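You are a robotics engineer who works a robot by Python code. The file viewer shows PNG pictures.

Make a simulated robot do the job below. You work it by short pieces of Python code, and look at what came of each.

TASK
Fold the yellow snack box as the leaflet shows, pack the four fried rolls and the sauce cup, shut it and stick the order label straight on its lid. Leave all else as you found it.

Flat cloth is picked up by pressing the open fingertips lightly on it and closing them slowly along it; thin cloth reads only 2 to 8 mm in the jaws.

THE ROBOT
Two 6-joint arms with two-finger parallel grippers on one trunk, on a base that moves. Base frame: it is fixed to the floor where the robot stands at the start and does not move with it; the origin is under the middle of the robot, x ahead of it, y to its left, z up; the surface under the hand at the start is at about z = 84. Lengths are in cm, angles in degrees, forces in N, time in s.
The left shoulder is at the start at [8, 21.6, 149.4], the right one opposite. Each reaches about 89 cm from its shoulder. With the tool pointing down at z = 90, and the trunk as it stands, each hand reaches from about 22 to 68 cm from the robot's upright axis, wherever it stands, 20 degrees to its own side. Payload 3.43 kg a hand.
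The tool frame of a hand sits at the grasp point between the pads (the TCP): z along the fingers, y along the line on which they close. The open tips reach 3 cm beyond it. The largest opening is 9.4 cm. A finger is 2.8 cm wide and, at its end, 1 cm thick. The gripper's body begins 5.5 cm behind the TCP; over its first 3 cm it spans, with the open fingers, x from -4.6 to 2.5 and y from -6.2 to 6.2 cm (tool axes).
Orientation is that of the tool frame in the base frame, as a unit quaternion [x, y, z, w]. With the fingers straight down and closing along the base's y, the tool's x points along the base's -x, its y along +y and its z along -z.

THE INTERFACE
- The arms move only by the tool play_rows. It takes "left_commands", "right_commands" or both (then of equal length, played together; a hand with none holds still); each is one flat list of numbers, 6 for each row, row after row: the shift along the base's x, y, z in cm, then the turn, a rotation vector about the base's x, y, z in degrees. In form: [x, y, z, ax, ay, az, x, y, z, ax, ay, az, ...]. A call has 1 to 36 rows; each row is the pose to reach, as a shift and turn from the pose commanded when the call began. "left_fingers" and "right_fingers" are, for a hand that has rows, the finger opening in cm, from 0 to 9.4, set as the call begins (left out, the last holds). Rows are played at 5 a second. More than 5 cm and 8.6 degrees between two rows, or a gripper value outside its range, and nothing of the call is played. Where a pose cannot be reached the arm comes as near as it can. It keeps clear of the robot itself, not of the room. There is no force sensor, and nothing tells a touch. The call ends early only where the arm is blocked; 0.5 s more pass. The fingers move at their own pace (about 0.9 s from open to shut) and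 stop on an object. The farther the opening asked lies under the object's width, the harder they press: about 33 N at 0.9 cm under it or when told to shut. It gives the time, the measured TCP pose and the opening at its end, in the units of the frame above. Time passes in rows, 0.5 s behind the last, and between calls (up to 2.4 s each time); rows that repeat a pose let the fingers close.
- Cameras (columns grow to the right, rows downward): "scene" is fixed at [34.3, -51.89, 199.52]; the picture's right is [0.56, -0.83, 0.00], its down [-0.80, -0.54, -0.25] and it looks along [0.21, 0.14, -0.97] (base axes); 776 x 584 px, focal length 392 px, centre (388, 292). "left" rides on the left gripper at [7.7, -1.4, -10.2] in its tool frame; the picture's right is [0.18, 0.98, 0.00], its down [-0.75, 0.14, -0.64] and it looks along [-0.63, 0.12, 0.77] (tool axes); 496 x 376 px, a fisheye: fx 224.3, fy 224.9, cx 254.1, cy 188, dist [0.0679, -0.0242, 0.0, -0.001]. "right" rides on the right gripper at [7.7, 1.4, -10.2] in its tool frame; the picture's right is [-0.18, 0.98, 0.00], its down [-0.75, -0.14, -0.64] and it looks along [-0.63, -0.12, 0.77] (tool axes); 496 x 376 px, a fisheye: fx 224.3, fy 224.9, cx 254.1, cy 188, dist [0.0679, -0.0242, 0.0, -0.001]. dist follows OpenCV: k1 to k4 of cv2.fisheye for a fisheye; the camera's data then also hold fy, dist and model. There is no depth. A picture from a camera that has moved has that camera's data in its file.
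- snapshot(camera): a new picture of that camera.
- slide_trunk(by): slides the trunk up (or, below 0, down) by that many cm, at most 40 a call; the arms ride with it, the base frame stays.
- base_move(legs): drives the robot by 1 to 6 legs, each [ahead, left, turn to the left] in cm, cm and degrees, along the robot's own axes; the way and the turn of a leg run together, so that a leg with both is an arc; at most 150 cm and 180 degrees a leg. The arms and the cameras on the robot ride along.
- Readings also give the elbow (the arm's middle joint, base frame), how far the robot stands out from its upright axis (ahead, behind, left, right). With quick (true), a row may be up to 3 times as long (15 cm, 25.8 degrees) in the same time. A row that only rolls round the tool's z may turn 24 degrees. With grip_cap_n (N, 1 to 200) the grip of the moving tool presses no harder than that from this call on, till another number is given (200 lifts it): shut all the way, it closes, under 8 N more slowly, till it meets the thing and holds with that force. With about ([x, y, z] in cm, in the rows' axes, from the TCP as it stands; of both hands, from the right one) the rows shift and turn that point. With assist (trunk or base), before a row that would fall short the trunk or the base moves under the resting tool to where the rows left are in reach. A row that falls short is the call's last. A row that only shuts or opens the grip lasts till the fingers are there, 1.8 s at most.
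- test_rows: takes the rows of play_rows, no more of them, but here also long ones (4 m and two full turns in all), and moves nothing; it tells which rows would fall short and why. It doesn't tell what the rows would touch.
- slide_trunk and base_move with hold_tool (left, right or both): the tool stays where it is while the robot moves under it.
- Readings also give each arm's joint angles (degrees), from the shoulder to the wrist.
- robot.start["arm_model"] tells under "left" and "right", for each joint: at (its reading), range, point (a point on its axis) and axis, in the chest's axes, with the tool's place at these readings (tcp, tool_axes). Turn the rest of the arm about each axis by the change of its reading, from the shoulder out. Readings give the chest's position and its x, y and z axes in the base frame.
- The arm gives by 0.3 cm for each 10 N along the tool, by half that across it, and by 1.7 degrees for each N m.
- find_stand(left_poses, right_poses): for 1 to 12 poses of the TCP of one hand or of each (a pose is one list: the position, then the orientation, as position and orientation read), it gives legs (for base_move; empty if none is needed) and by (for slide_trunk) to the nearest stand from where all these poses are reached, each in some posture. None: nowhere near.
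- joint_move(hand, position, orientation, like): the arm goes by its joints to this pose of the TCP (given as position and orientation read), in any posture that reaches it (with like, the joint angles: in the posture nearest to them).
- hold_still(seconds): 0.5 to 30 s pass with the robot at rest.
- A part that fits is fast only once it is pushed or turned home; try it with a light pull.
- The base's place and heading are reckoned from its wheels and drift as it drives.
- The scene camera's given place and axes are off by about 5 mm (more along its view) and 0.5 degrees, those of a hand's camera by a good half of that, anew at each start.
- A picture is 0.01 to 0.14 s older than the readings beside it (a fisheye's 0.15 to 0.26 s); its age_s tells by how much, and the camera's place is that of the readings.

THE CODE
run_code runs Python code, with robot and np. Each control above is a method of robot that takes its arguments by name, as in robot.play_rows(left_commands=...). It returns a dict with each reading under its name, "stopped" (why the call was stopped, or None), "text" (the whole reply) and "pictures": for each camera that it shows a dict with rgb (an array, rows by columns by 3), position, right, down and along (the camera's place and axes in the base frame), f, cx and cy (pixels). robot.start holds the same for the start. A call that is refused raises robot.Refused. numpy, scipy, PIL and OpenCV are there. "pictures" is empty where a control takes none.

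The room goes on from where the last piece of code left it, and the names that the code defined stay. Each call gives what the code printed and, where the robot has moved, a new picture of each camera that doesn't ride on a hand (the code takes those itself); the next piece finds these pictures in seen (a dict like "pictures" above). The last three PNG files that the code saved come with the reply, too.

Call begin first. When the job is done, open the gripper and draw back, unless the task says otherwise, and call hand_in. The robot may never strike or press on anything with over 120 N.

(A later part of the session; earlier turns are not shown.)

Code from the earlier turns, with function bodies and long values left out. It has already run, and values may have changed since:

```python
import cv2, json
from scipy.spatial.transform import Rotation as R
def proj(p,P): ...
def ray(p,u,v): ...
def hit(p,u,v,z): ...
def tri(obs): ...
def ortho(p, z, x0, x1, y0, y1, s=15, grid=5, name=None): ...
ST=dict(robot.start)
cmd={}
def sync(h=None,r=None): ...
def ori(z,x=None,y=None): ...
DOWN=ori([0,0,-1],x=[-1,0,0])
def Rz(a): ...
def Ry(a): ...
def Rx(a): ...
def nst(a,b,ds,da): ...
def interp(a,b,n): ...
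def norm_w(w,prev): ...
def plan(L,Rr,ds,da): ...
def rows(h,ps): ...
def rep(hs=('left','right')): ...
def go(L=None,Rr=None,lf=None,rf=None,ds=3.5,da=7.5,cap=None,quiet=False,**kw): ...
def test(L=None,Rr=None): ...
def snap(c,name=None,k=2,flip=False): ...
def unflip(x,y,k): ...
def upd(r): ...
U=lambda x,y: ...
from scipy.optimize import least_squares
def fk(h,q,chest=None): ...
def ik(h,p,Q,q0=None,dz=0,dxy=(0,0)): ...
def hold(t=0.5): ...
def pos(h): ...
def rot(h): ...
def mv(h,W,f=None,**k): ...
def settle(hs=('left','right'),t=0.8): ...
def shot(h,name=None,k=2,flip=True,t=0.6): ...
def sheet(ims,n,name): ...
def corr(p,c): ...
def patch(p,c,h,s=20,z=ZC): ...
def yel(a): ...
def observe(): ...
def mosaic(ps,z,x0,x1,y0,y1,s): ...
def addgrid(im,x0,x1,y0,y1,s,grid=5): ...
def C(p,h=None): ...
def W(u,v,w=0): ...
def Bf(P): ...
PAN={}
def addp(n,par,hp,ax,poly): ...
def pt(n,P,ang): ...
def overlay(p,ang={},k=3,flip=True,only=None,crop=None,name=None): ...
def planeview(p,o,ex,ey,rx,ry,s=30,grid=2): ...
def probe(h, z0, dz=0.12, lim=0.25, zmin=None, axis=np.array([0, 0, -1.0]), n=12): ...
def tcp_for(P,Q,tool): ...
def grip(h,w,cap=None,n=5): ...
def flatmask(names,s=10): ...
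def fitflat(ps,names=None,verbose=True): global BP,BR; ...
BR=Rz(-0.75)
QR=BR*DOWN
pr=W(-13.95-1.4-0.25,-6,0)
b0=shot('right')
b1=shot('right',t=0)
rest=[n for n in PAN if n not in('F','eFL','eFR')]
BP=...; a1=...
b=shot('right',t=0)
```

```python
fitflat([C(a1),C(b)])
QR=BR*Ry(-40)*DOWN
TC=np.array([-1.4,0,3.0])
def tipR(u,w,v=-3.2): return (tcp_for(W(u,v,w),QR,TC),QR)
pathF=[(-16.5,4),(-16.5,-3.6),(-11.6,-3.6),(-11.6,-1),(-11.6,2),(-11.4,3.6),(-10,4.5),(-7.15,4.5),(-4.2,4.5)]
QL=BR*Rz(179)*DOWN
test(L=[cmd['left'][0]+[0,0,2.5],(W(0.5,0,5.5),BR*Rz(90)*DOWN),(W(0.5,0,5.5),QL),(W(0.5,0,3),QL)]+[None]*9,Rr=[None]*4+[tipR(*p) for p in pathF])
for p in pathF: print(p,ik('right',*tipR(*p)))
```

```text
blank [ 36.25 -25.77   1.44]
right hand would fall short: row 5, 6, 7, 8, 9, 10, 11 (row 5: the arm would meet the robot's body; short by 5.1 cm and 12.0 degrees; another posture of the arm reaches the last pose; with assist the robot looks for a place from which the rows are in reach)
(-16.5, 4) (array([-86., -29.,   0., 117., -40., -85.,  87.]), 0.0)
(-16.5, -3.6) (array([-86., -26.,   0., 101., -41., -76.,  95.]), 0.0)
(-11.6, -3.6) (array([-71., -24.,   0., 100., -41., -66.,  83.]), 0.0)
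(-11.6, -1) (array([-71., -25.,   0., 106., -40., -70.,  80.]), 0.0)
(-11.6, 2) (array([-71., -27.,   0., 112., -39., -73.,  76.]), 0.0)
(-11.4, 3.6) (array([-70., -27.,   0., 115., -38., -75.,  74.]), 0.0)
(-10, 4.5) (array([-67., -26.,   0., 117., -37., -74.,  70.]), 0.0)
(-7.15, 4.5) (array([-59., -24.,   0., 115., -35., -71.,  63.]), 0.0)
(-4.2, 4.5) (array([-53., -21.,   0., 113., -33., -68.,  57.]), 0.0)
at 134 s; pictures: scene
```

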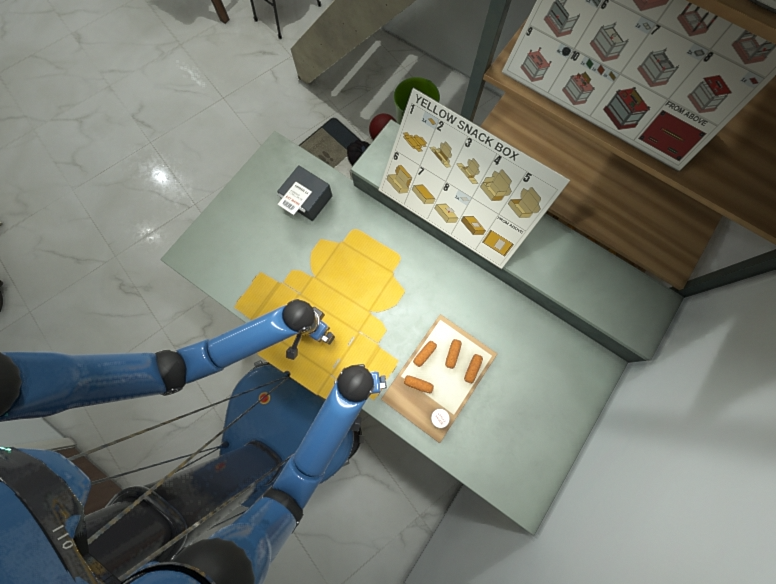

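```python
mv('left',[cmd['left'][0]+[0,0,3],([44,-20,97],Ry(-10)*DOWN)])
mv('right',[([44,-42,96],Rz(30)*Ry(-10)*DOWN)])
r=robot.base_move(legs=[[-12,0,0]]);upd(r);print(ST['robot x, y, heading']);settle(t=1.5)
a=shot('left');b=shot('right',t=0);fitflat([C(a)]);fitflat([C(b)]);fitflat([C(a),C(b)])
QR=BR*Ry(-40)*DOWN;QL=BR*Rz(179)*DOWN
test(L=[(W(0.5,0,8),BR*Rz(90)*DOWN),(W(0.5,0,8),QL),(W(0.5,0,5.5),QL),(W(0.5,0,3),QL)]+[None]*9,Rr=[None]*4+[tipR(*p) for p in pathF])
sheet([overlay(C(a),k=2),overlay(C(b),k=2)],2,'a.png')
```

```text
left p [ 44.1  -19.83  96.93] err [ 0.1   0.17 -0.07] aerr [-0.4  0.4  0.2] w 9.34 j [-22.2, 10.5, 0.0, 102.3, -3.5, -103.7, 21.7]
right p [ 43.88 -42.22  96.02] err [-0.12 -0.22  0.02] aerr [0.  0.1 0. ] w 9.41 j [-5.2, 6.4, 0.0, 105.9, 4.4, -103.2, -23.9]
[-17.63, -25.62, -0.2]
blank [ 36.22 -25.98   1.35]
blank [ 36.02 -25.86   1.23]
blank [ 36.08 -25.92   1.09]
left hand would fall short: row 2, 3, 4, 5, 6, 7, 8, 9, 10, 11, 12, 13 (row 2: joint 6 at its end (1 is at the shoulder); short by 0.2 cm and 33.0 degrees; another posture of the arm reaches the last pose; with assist the robot looks for a place from which the rows are in reach)
at 141 s; pictures: scene, a.png
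```

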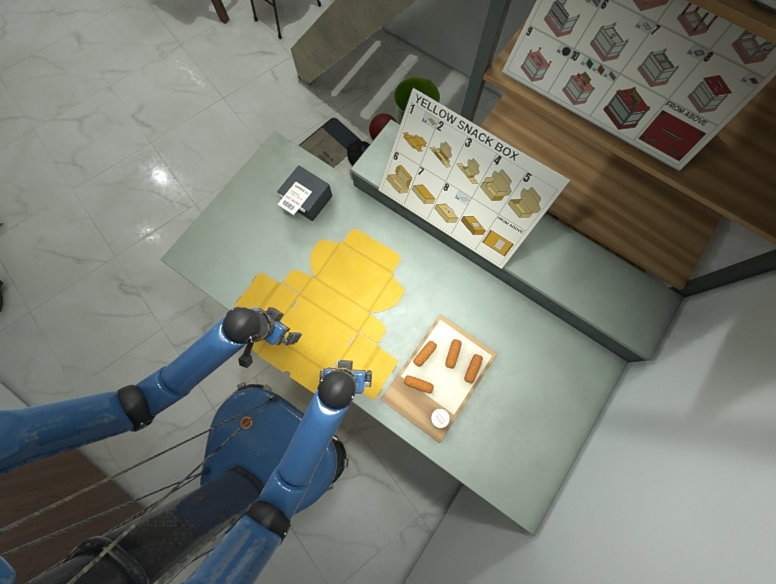

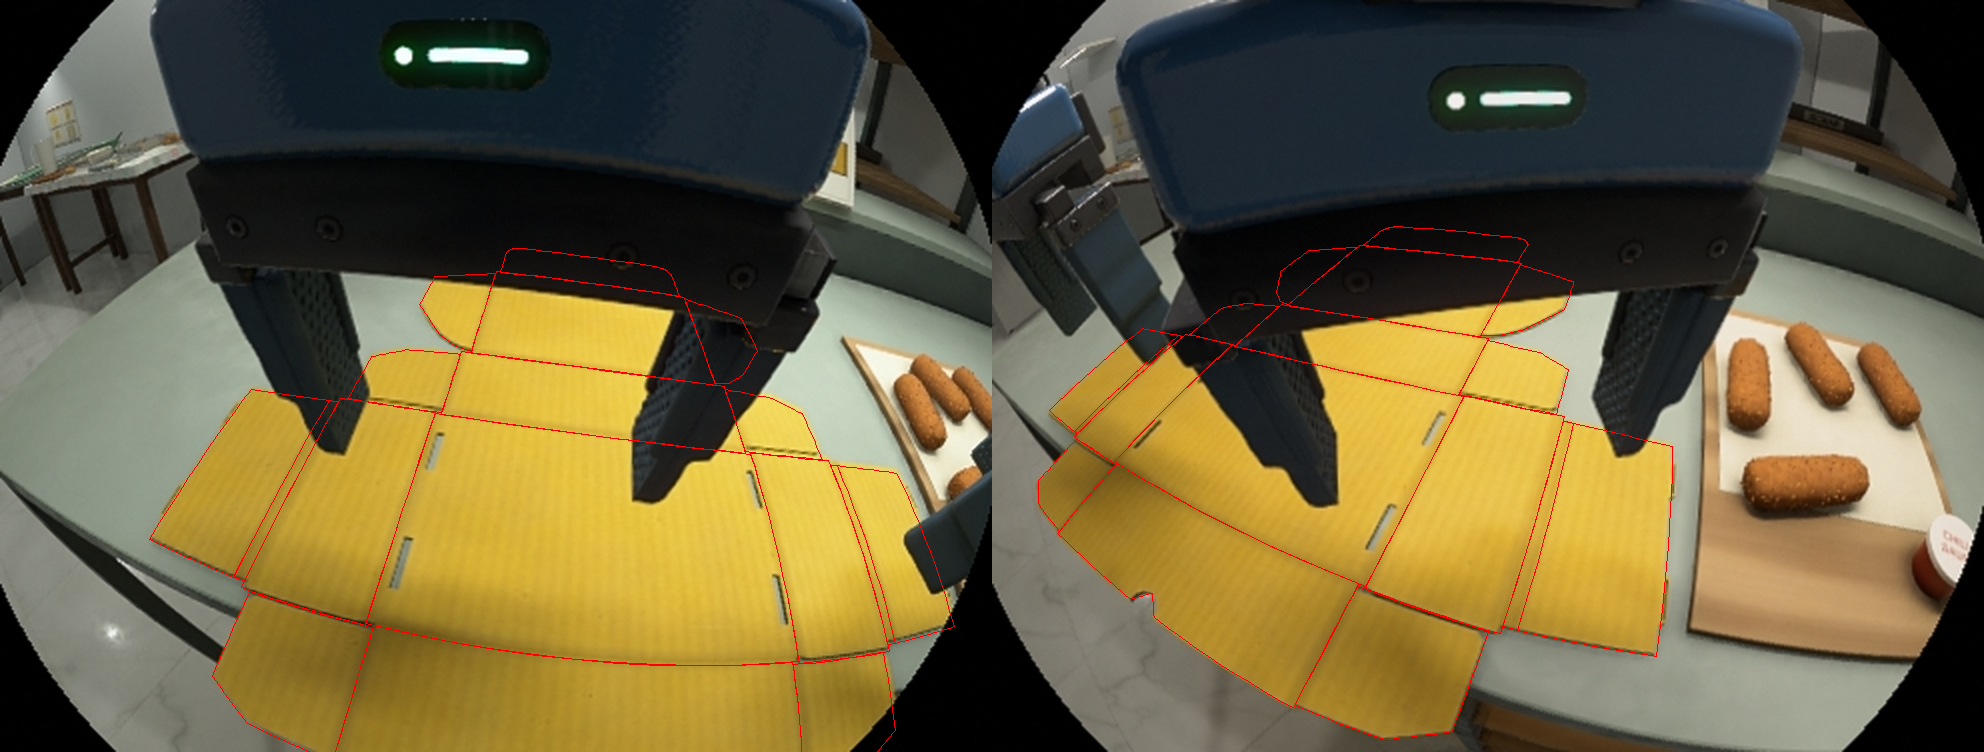

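```python
QL=BR*Rz(-179)*DOWN
t=test(L=[(W(0.5,0,8),BR*Rz(-90)*DOWN),(W(0.5,0,8),QL),(W(0.5,0,5.5),QL),(W(0.5,0,3),QL)]+[None]*9,Rr=[([24,-42,96],QR)]+[None]*3+[tipR(*p) for p in pathF])
if 'every row' in t['text']:
    go(L=[(W(0.5,3,9),BR*Rz(-90)*DOWN),(W(0.5,0,8),QL),(W(0.5,0,3.7),QL)],Rr=[([24,-42,96],QR),None,tipR(*pathF[0])],rf=0,da=8.4)
    settle();mv('left',[W(0.5,0,2.55)])
    mv('right',[tipR(*p) for p in pathF[1:3]])
    b=shot('right');overlay(C(b),k=2,name='a.png')
```

```text
every row is in reach
left p [ 36.43 -25.95  87.95] err [-0.15 -0.04  0.14] aerr [-0.   0.2  0.2] w 9.34 j [-25.3, 25.5, 0.0, 64.4, 0.1, -90.1, -152.2]
right p [ 16.83 -29.32  89.68] err [0.19 0.17 0.17] aerr [-0.1  0.1 -0.3] w 0.0 j [-53.8, -21.7, 0.0, 113.3, -33.2, -68.4, 58.7]
left p [ 36.49 -25.88  87.26] err [-0.09  0.03  0.6 ] aerr [ 0.  -0.2 -0. ] w 9.34 j [-25.2, 26.2, 0.0, 61.9, 0.1, -88.2, -152.3]
right p [ 21.45 -29.34  81.96] err [-0.09  0.05  0.05] aerr [ 0.  -0.2 -0.1] w 0.0 j [-44.9, -14.5, 0.0, 93.4, -34.1, -52.8, 58.5]
at 152 s; pictures: scene, a.png
```

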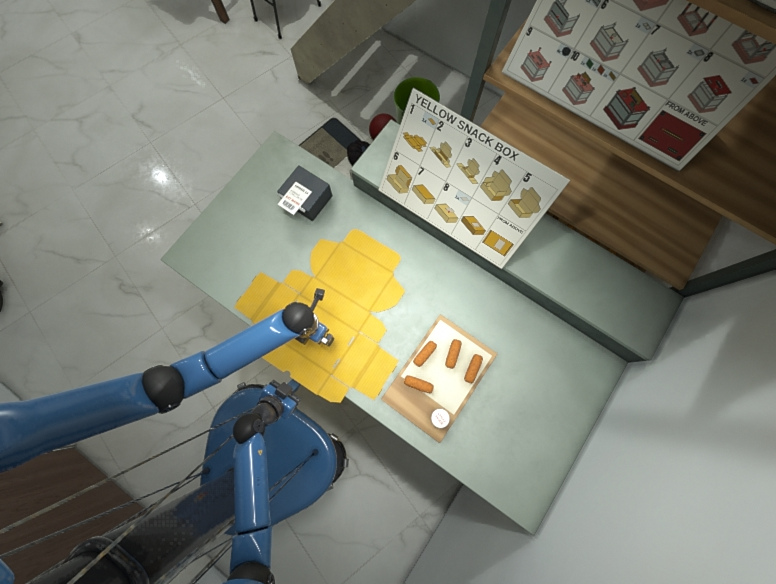

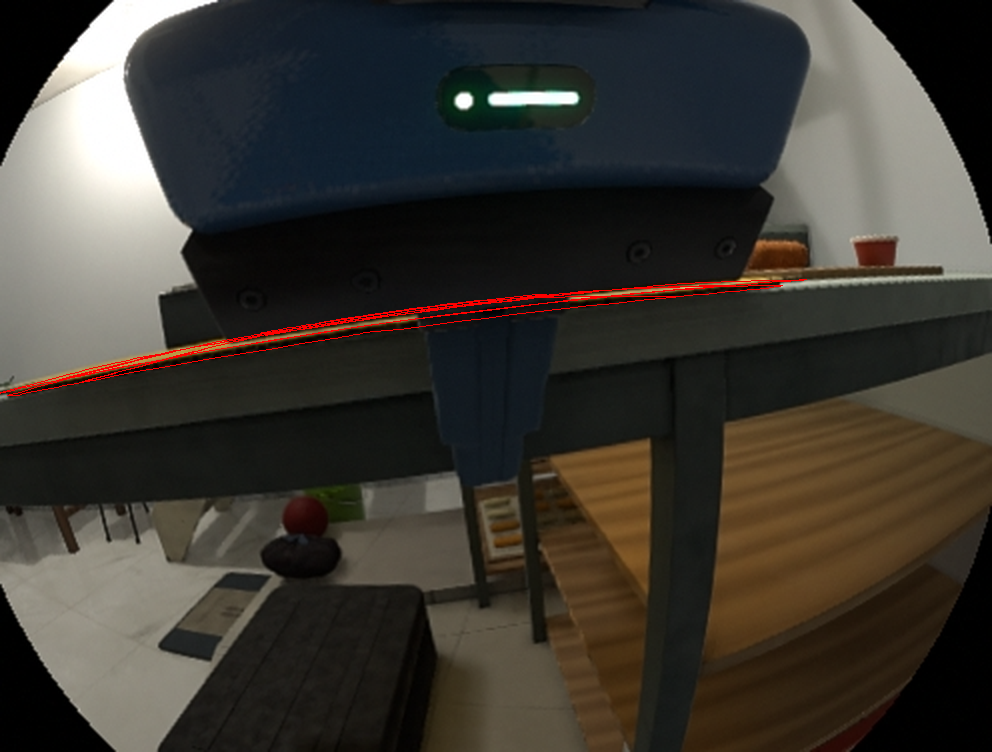

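```python
ims=[]
mv('right',[tipR(-11.6,-1)],ds=0.8);b=shot('right');ims.append(overlay(C(b),{'F':12},k=2,only=['F','eFL','eFR','oL','oR']))
mv('right',[tipR(-11.6,2)],ds=0.8);b=shot('right');ims.append(overlay(C(b),{'F':32},k=2,only=['F','eFL','eFR','oL','oR']))
a=shot('left',t=0);ims.append(overlay(C(a),k=2))
sheet(ims,2,'a.png')
```

```text
right p [ 21.17 -29.59  84.37] err [-0.37 -0.2  -0.14] aerr [-0.1 -0.2 -0.2] w 0.0 j [-45.0, -15.9, 0.0, 99.1, -32.4, -56.5, 55.6]
right p [ 21.16 -29.68  87.44] err [-0.38 -0.29 -0.07] aerr [ 0.  -0.1 -0.1] w 0.0 j [-44.8, -16.9, 0.0, 105.5, -30.5, -61.1, 52.1]
at 155 s; pictures: scene, a.png
```

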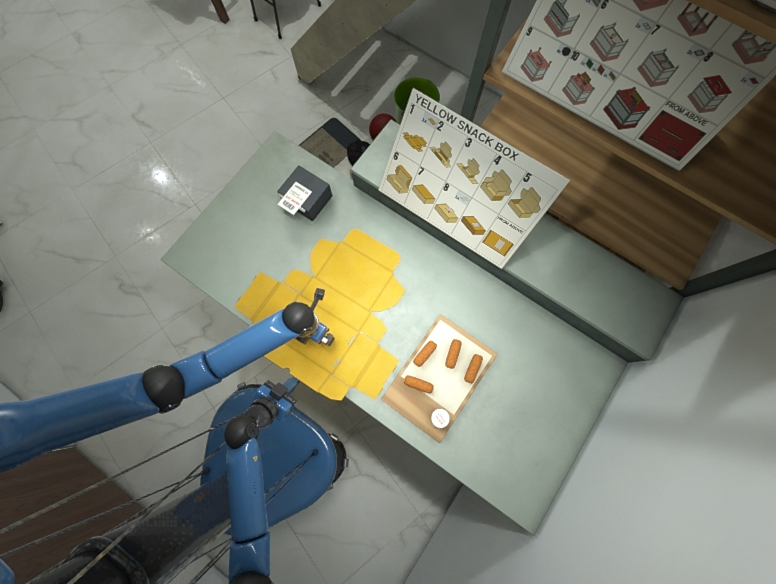

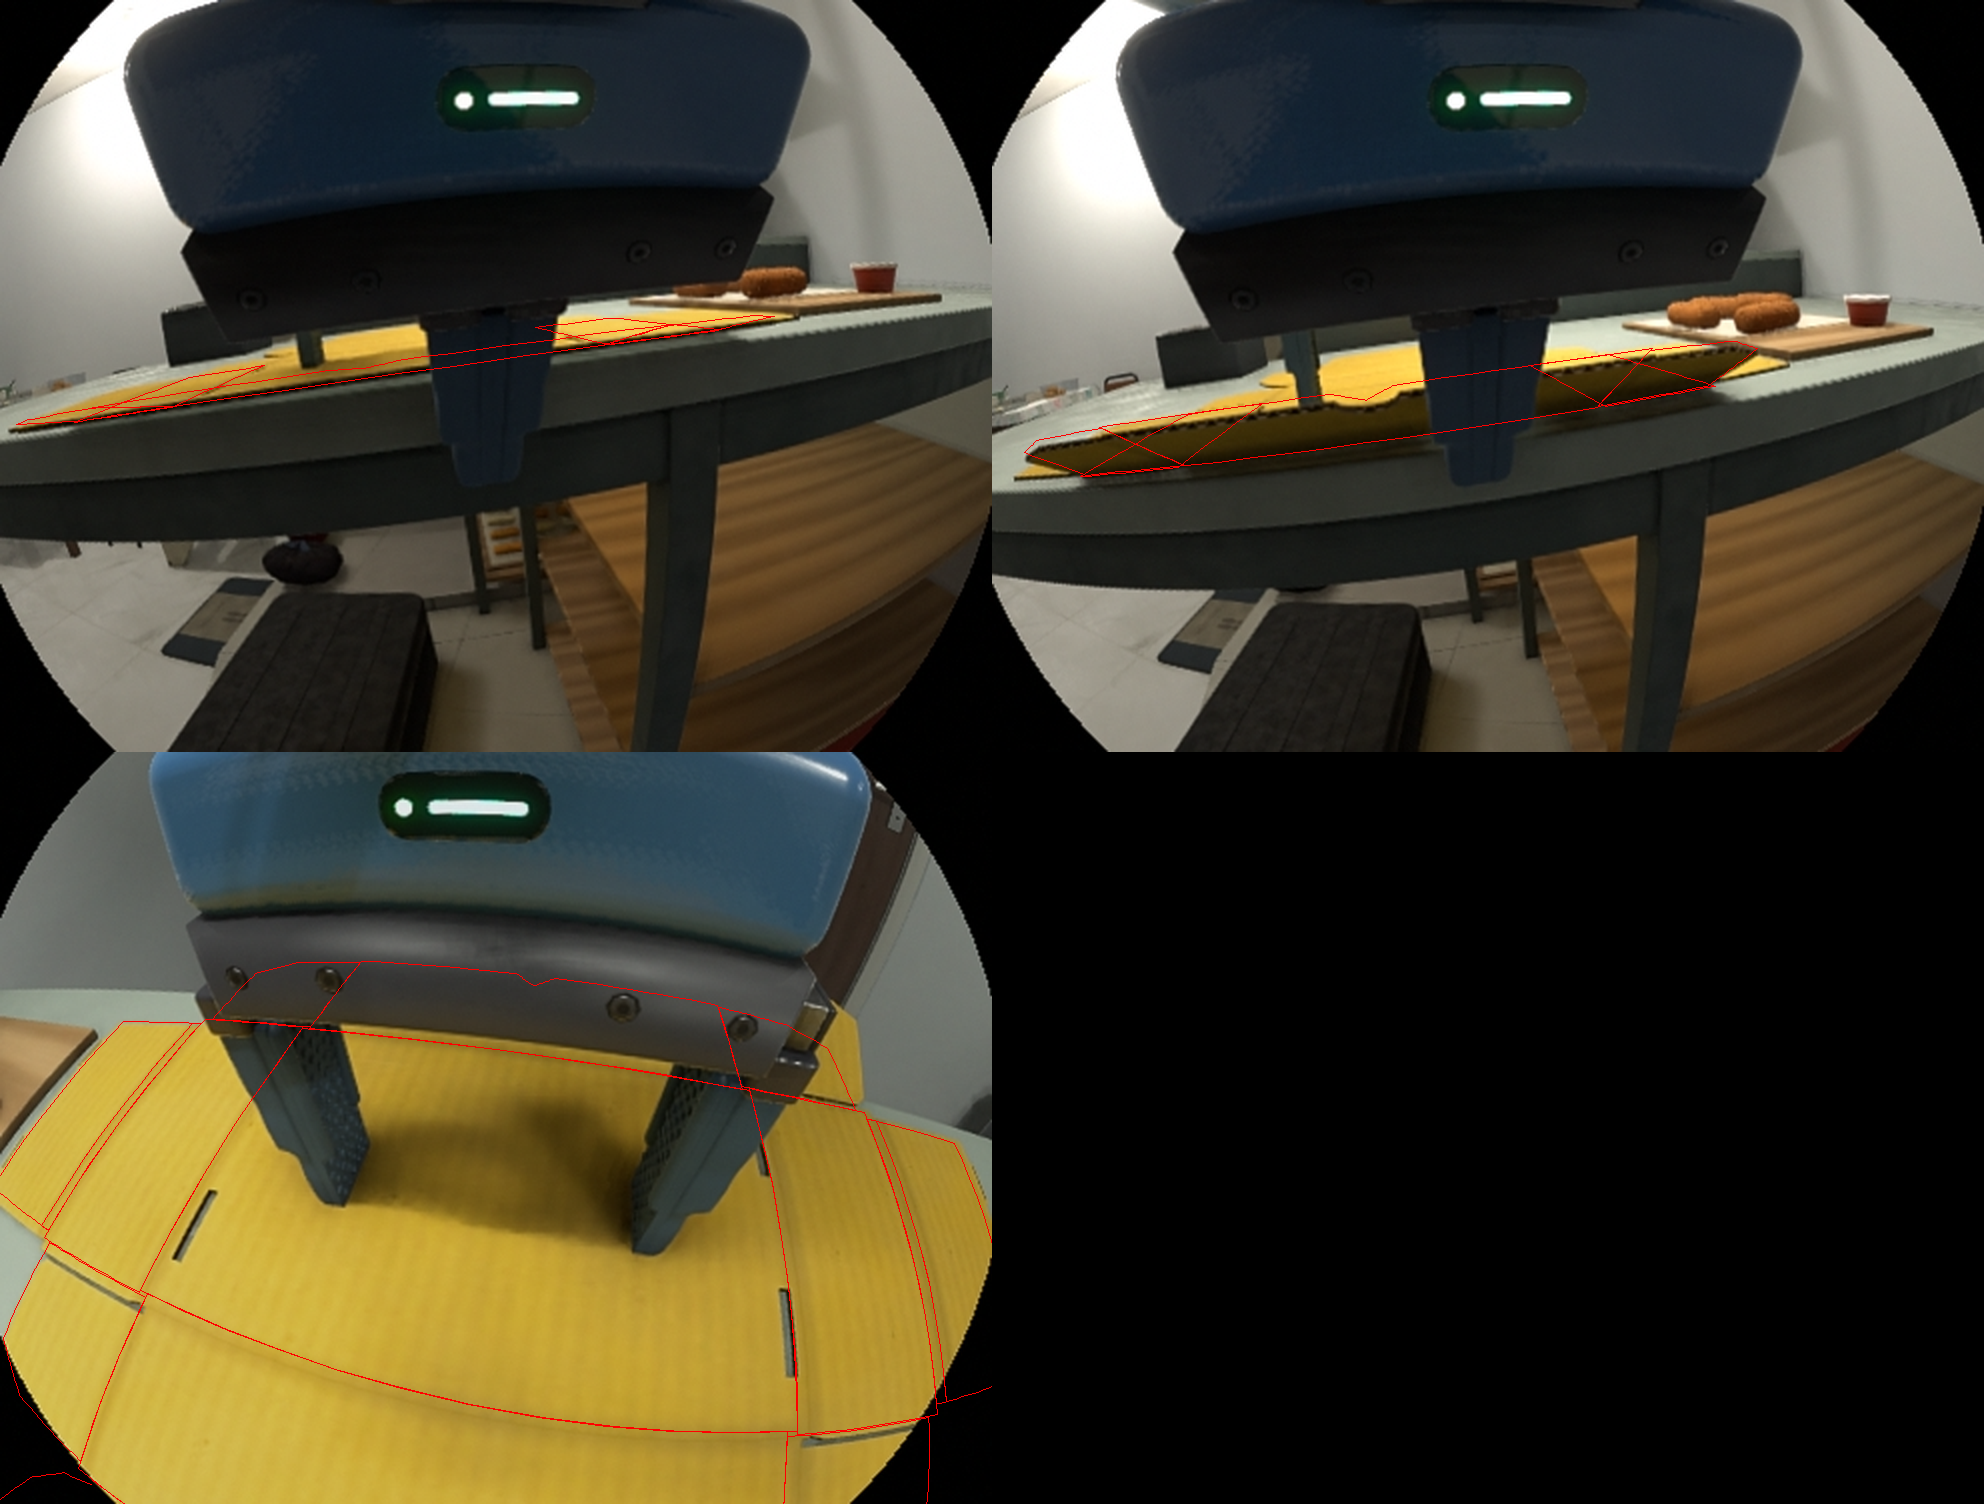

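```python
ims=[];FO=['F','eFL','eFR']
mv('right',[tipR(-11.5,3.8)],ds=0.8)
mv('right',[tipR(-10,4.8)],ds=0.8)
mv('right',[tipR(-7.15,5)],ds=0.8);b=shot('right');ims.append(overlay(C(b),{'F':90},k=2,only=FO))
a=shot('left',t=0);ims.append(overlay(C(a),{'F':90},k=2))
mv('right',[tipR(-11,6.5),tipR(-15,8)],ds=1);b=shot('right');ims.append(overlay(C(b),{'F':60},k=2,only=FO))
a=shot('left',t=0);ims.append(overlay(C(a),{'F':60},k=2))
sheet(ims,2,'a.png')
```

```text
right p [ 21.42 -29.66  89.15] err [-0.22 -0.27 -0.16] aerr [ 0.  -0.1 -0.2] w 0.0 j [-44.7, -17.0, 0.0, 108.8, -29.5, -63.8, 50.1]
right p [ 22.73 -29.43  90.13] err [-0.41 -0.07 -0.18] aerr [-0.1 -0.1 -0.3] w 0.0 j [-42.8, -15.3, 0.0, 109.2, -28.2, -64.7, 47.2]
right p [ 25.67 -29.33  90.41] err [-0.32 -0.02 -0.1 ] aerr [-0.1 -0.1 -0.3] w 0.0 j [-39.1, -11.8, 0.0, 106.8, -26.1, -64.0, 43.0]
right p [ 17.97 -29.48  93.23] err [-0.17 -0.02 -0.28] aerr [-0.1 -0.2 -0.3] w 0.0 j [-51.2, -20.9, 0.0, 119.2, -31.3, -72.5, 52.7]
at 162 s; pictures: scene, a.png
```

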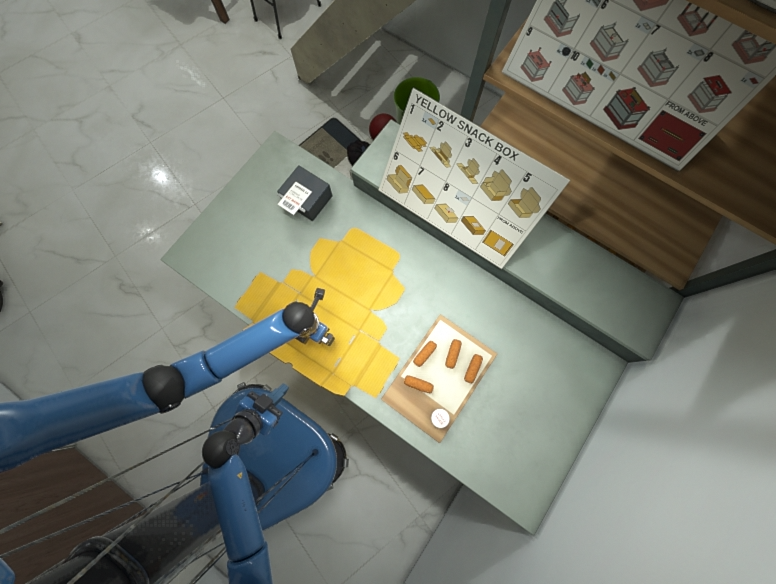

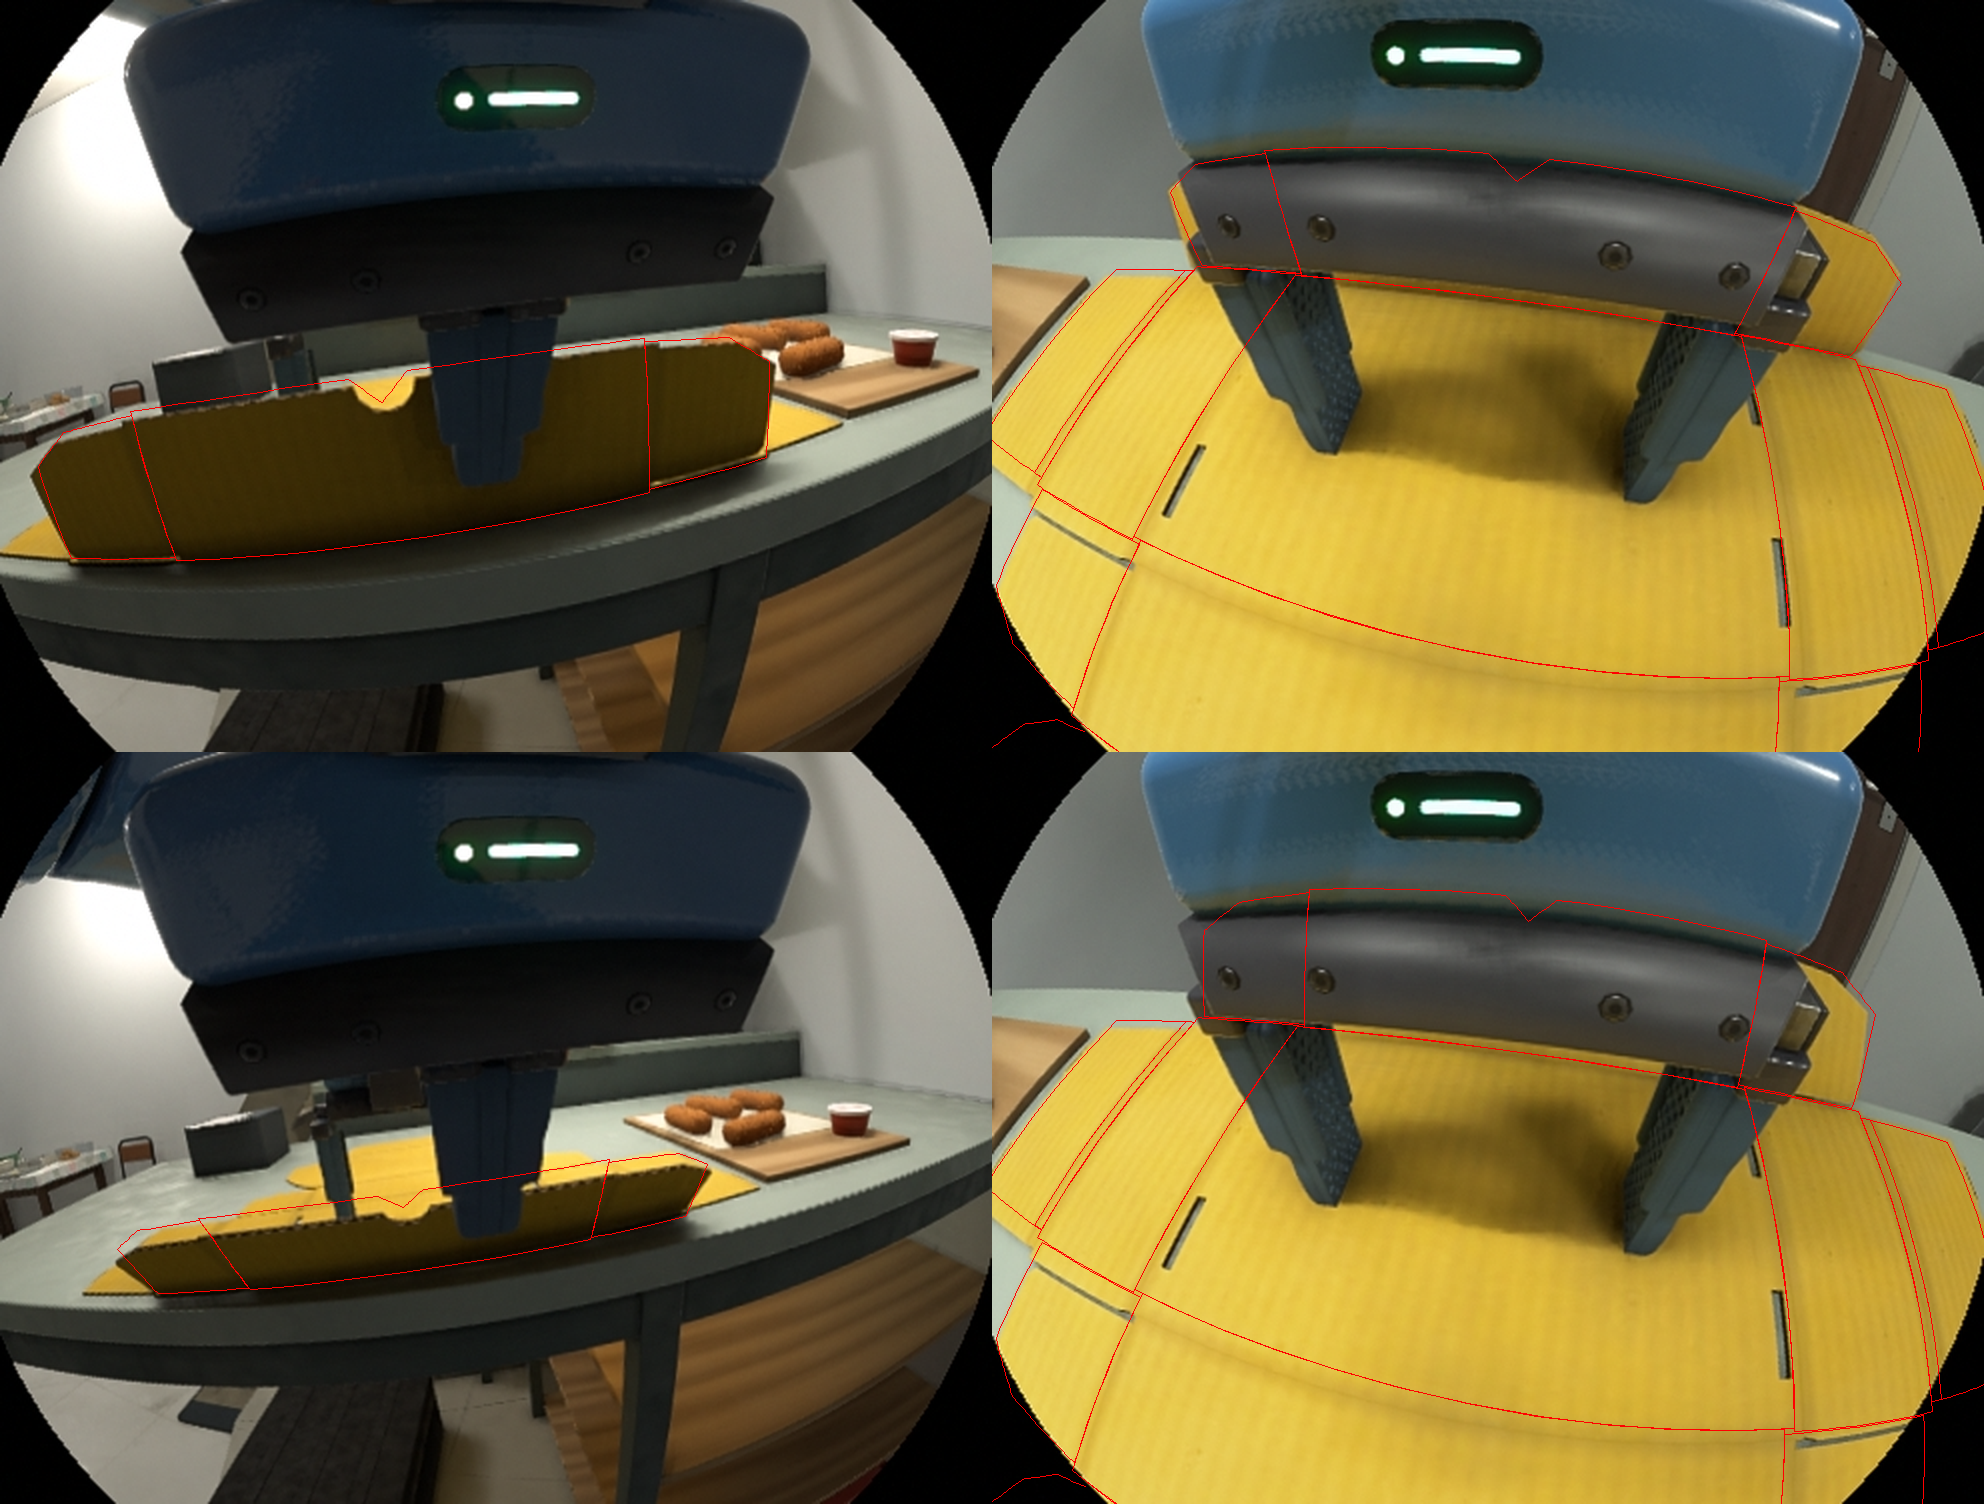

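```python
def fitpts(obs,ang,free,pose=True,full=False,verbose=True):
    # obs: (pic, panel, (u,v), (px,py))
    global BP,BR
    B0=BP.copy();e0=BR.as_euler('zyx',degrees=True)
    def setx(x):
        global BP,BR
        a=dict(ang);a.update(zip(free,x[:len(free)]));y=x[len(free):]
        if pose:
            BP=B0+[y[0],y[1],y[3] if full else 0];BR=R.from_euler('zyx',e0+[y[2],y[4] if full else 0,y[5] if full else 0],degrees=True)
        return a
    def f(x):
        a=setx(x)
        return np.r_[np.concatenate([proj(p,pt(n,[*uv,0],a))-px for p,n,uv,px in obs]),(x-x0)*0.01]
    x0=np.array([ang.get(k,0) for k in free]+[0]*((6 if full else 3) if pose else 0),float)
    s=least_squares(f,x0,loss='soft_l1');a=setx(s.x)
    if verbose: print('fit',{k:round(a[k],1) for k in free},np.round(BP,2),np.round(BR.as_euler('zyx',degrees=True),2),'res',np.round(np.linalg.norm(s.fun[:2*len(obs)].reshape(-1,2),axis=1),1))
    return a
def U2(x,y,k=2,ox=0,oy=0): return np.array([496-(x-ox)/k-0.5,376-(y-oy)/k-0.5])
fitflat([C(a)],rest)
ANG={'F':52}
cb=C(b)
ANG=fitpts([(cb,'F',(-13.95,1.1),U2(384,1213,oy=752)),(cb,'F',(-13.95,-10.55),U2(612,1173,oy=752)),(cb,'eFR',(-12.1,-17.3),U2(711,1171,oy=752)),(cb,'eFL',(-12.1,17.3),U2(116,1263,oy=752))],ANG,['F'],pose=False)
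mv('right',[tipR(-14,4.6)])
mv('right',[tipR(-10,4.8),tipR(-7.15,4.8),tipR(-4.0,4.3)],ds=0.8)
a=shot('left');b=shot('right',t=0);fitflat([C(a)],rest)
ims=[overlay(C(b),{'F':120},k=2,only=FO)]
mv('right',[tipR(-9,5.5),tipR(-12,8)],ds=1);b2=shot('right');ims.append(overlay(C(b2),{'F':90},k=2,only=FO))
a=shot('left',t=0);ims.append(overlay(C(a),{'F':90},k=2))
sheet(ims,2,'a.png')
```

```text
blank [ 36.54 -25.72   2.38]
fit {'F': np.float64(50.0)} [ 36.54 -25.72  84.11] [ 2.38  0.   -0.  ] res [1.6 0.8 2.  1. ]
right p [ 19.42 -29.38  89.97] err [-0.26  0.17 -0.14] aerr [-0.1 -0.2 -0.3] w 0.0 j [-48.4, -19.2, 0.0, 111.8, -31.2, -66.2, 53.3]
right p [ 29.3  -29.19  89.79] err [-0.38 -0.05 -0.02] aerr [-0.  0. -0.] w 0.0 j [-35.0, -6.9, 0.0, 100.9, -24.1, -61.4, 39.3]
blank [ 36.63 -25.71   2.48]
right p [ 21.51 -29.55  93.45] err [-0.26 -0.06 -0.06] aerr [-0.1 -0.3 -0.2] w 0.0 j [-44.7, -17.0, 0.0, 116.3, -28.3, -70.3, 46.3]
at 170 s; pictures: scene, a.png
```

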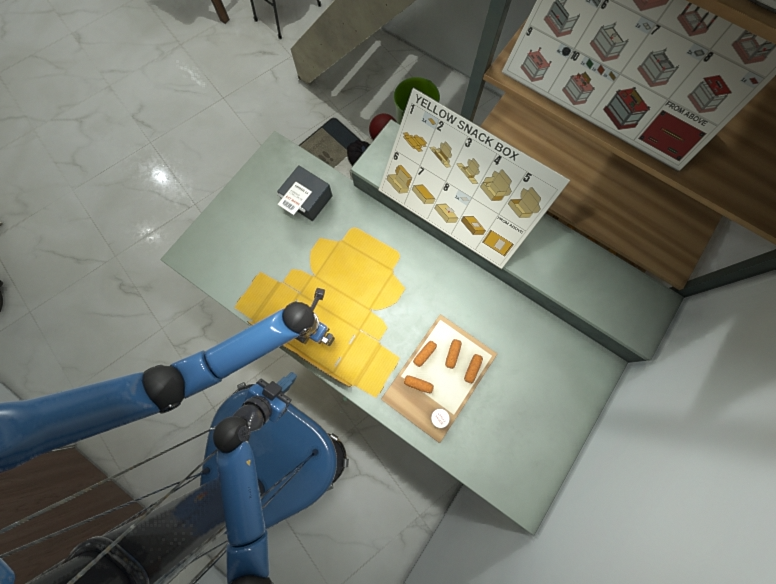

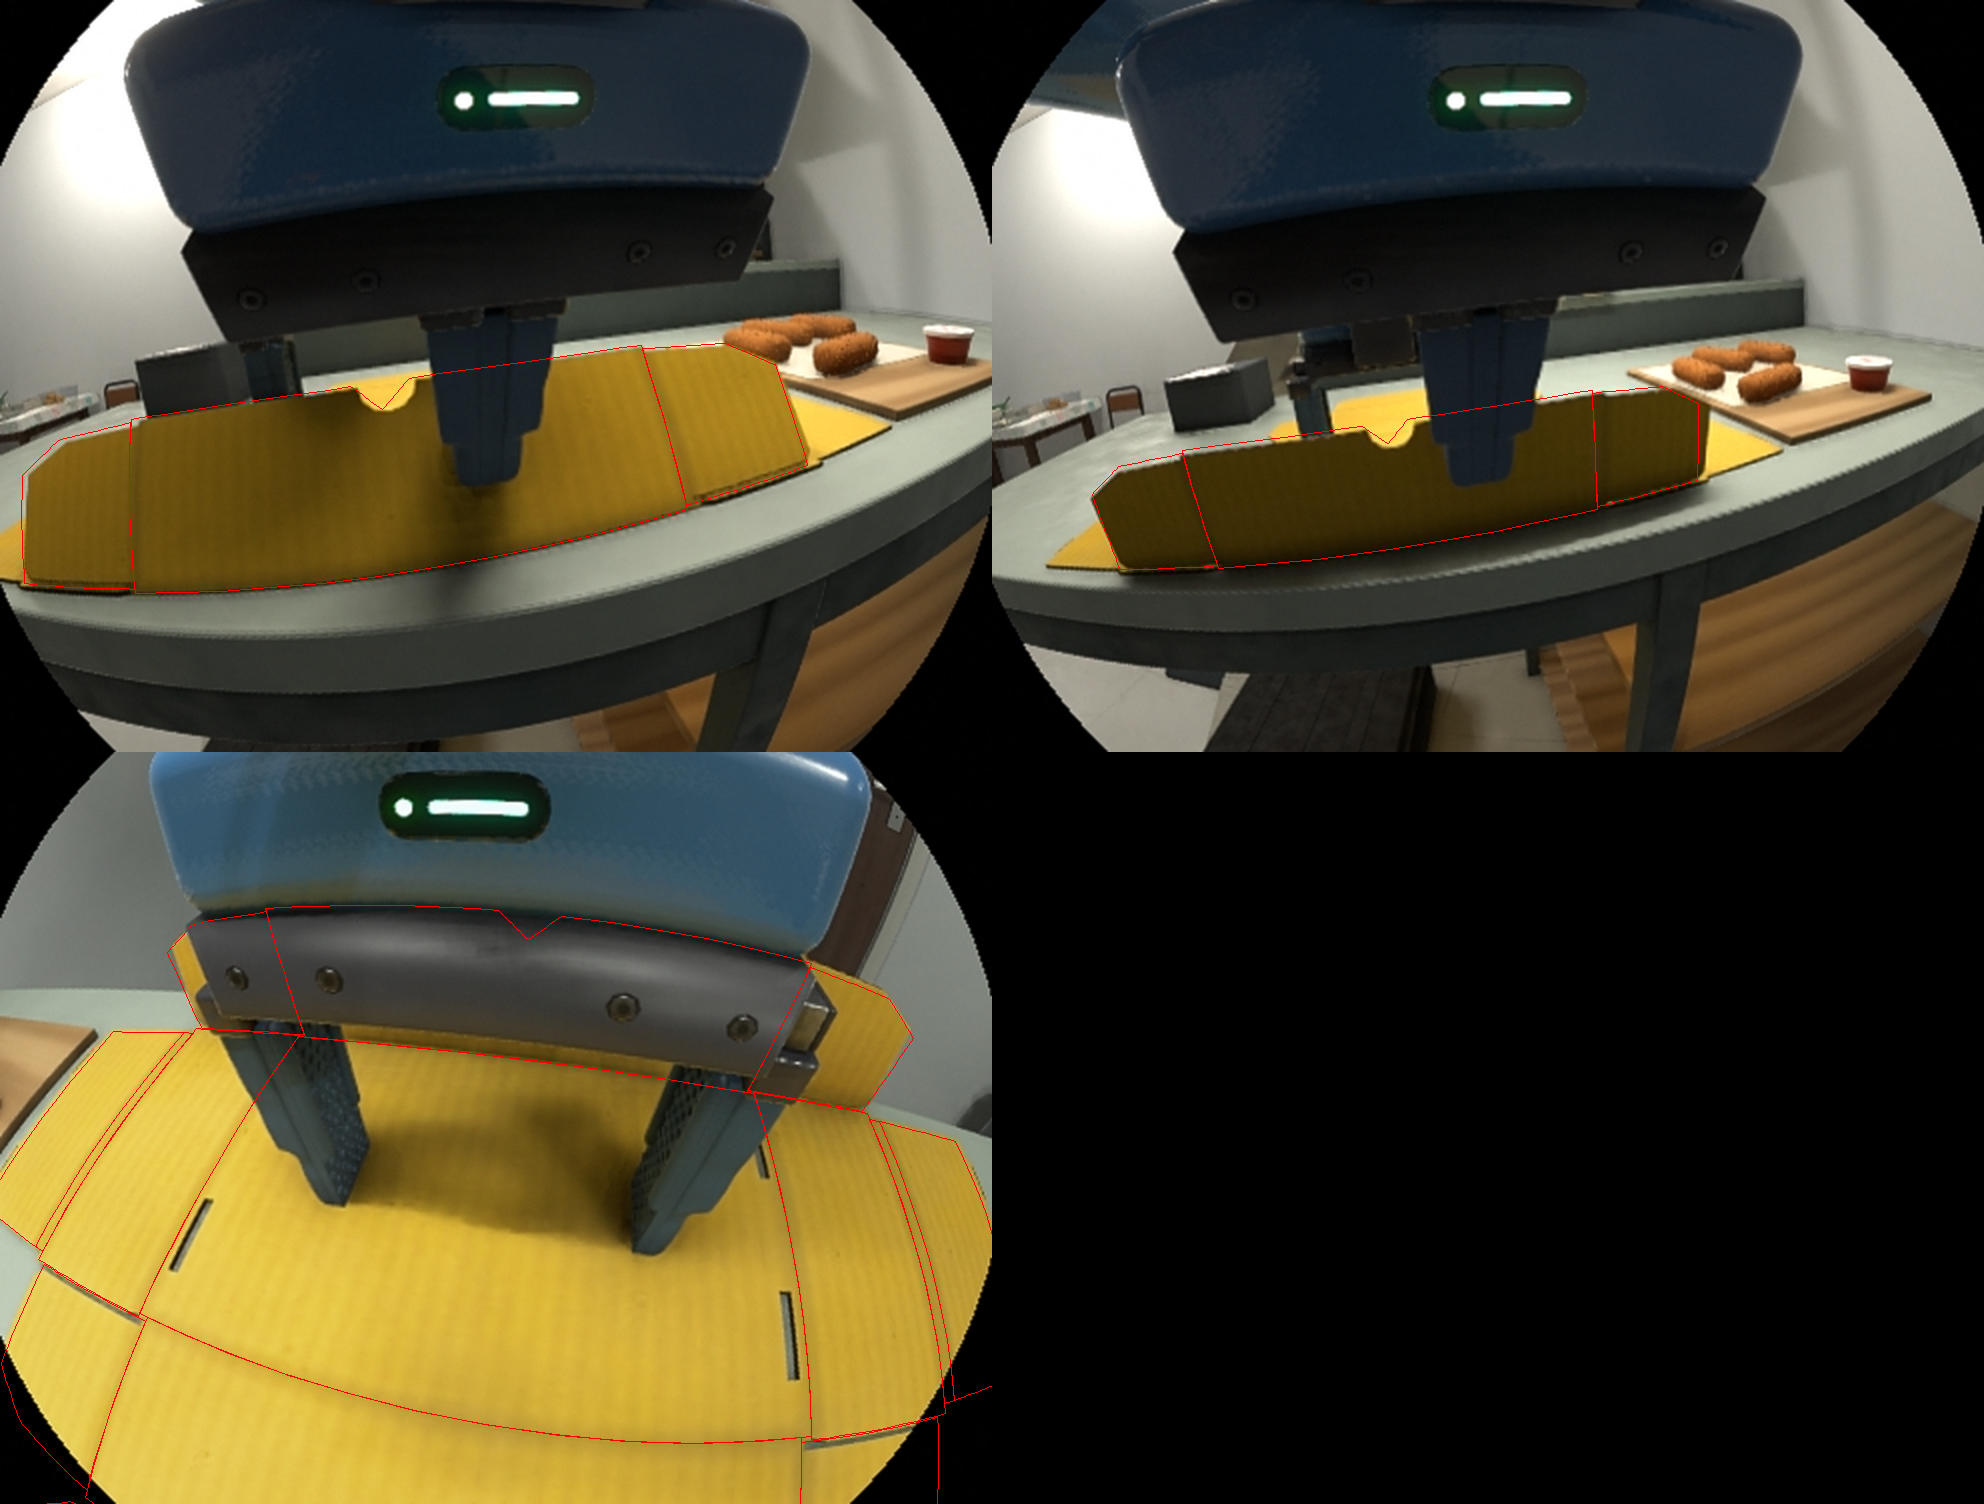

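```python
ANG={'F':87}
def pR(n,ang):
    r=R.identity()
    while PAN[n][0]:
        par,hp,ax,_=PAN[n];r=R.from_rotvec(ax*np.radians(ang.get(n,0)))*r;n=par
    return BR*r
from matplotlib.path import Path as _P
```

```text
Traceback (most recent call last):
  File "code33", line 8, in <module>
    from matplotlib.path import Path as _P
ModuleNotFoundError: No module named 'matplotlib'
at 170 s; pictures: none, as the robot has not moved
```

```python
SAMP={}
for n in PAN:
    poly=PAN[n][3][:,:2].astype(np.float32);lo=poly.min(0);hi=poly.max(0)
    g=[(a,b) for a in np.arange(lo[0],hi[0],.5) for b in np.arange(lo[1],hi[1],.5) if cv2.pointPolygonTest(poly,(float(a),float(b)),False)>=0]
    for a,b in zip(poly,np.roll(poly,-1,0)): g+=list(np.linspace(a,b,int(np.linalg.norm(b-a)/.25)+2))
    SAMP[n]=np.c_[np.array(g),np.zeros(len(g))]
def parts(h,w):
    s=1 if h=='right' else -1
    P={}
    for k,nm in((1,'+'),(-1,'-')):
        y=sorted([k*w/2,k*(w/2+1.05)]);P['tip'+nm]=([-1.4,y[0],.2],[1.4,y[1],3.0])
        y=sorted([k*w/2,k*(w/2+1.6)]);P['fin'+nm]=([-1.4,y[0],-5.5],[1.4,y[1],.2])
    P['body']=([-2.5,-5.1,-10.6],[2.5,5.1,-5.3]);P['lump']=([-4.6,-1.7,-9.6],[-2.5,1.7,-5.4])
    P['wrist']=([-3.4,-3.4,-24],[3.4,3.4,-10.6])
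    P['cam']=([6.8,s*1.6-1.7,-13.2],[10.3,s*1.6+1.7,-9.4]);P['brk']=([3,s*1-1,-14.3],[8,s*1+1,-11.5])
    return {k:(np.array(a,float),np.array(b,float)) for k,(a,b) in P.items()}
def clear(h,p,Q,w,ang,lim=1.0,skip=()):
    out=[];PS=parts(h,w)
    for n in PAN:
        L=Q.inv().apply(pt(n,SAMP[n],ang)-p)
        for k,(a,b) in PS.items():
            d=np.abs(L-(a+b)/2)-(b-a)/2
            sd=(np.linalg.norm(np.maximum(d,0),axis=1)+np.minimum(d.max(1),0)).min()-0.1
            if sd<lim and (k,n) not in skip and k not in skip: out.append('%s/%s %.1f'%(k,n,sd))
    for k,(a,b) in PS.items():
        cs=np.array([[x,y,z] for x in(a[0],b[0]) for y in(a[1],b[1]) for z in(a[2],b[2])]);cw=p+Q.apply(cs)
        z=cw[:,2].min()-84
        if z<lim and cw[:,0].max()>26.5: out.append('%s/table %.1f'%(k,z))
    return out
mv('right',[([22,-42,97],Ry(-20)*DOWN)],f=9.4)
mv('left',[W(0.5,0,10),(W(-5,5,13),BR*Rz(-90)*DOWN)],da=8.4)
r=robot.base_move(legs=[[13.5,0,0]]);upd(r);print(ST['robot x, y, heading'],ST['stands out']);settle(t=1.5)
go(L=[([36,-17,96],Rz(-90)*DOWN)],Rr=[([42,-45,97],Rz(45)*Ry(-15)*DOWN)])
a=shot('left');b=shot('right',t=0)
nf=[n for n in rest if n!='base']+['base']
fitflat([C(b)],nf)
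sheet([overlay(C(a),ANG,k=2),overlay(C(b),ANG,k=2)],2,'a.png')
```

```text
right p [ 21.82 -41.83  96.94] err [-0.18  0.17 -0.06] aerr [-0.1 -0.4  0.1] w 9.38 j [-12.6, -15.2, 0.0, 127.8, -4.3, -92.9, 11.3]
left p [ 31.37 -20.89  97.19] err [-0.04  0.04  0.08] aerr [ 0.3 -0.2 -0.1] w 9.33 j [-22.4, 15.2, 0.0, 96.6, -0.3, -111.7, -65.2]
[-3.49, -25.69, 0.1] [55.2, 38.0, 37.5, 37.6]
left p [ 36.32 -17.1   96.02] err [ 0.32 -0.1   0.02] aerr [-0.2 -0.2 -0.2] w 9.33 j [-22.3, 0.5, 0.0, 113.4, 0.0, -113.6, -67.9]
right p [ 42.06 -45.    96.97] err [ 0.06  0.   -0.03] aerr [-0.1  0.   0.1] w 9.38 j [2.5, -0.2, 0.0, 114.6, 11.3, -103.9, -43.9]
blank [ 36.62 -25.91   2.47]
at 181 s; pictures: scene, a.png
```

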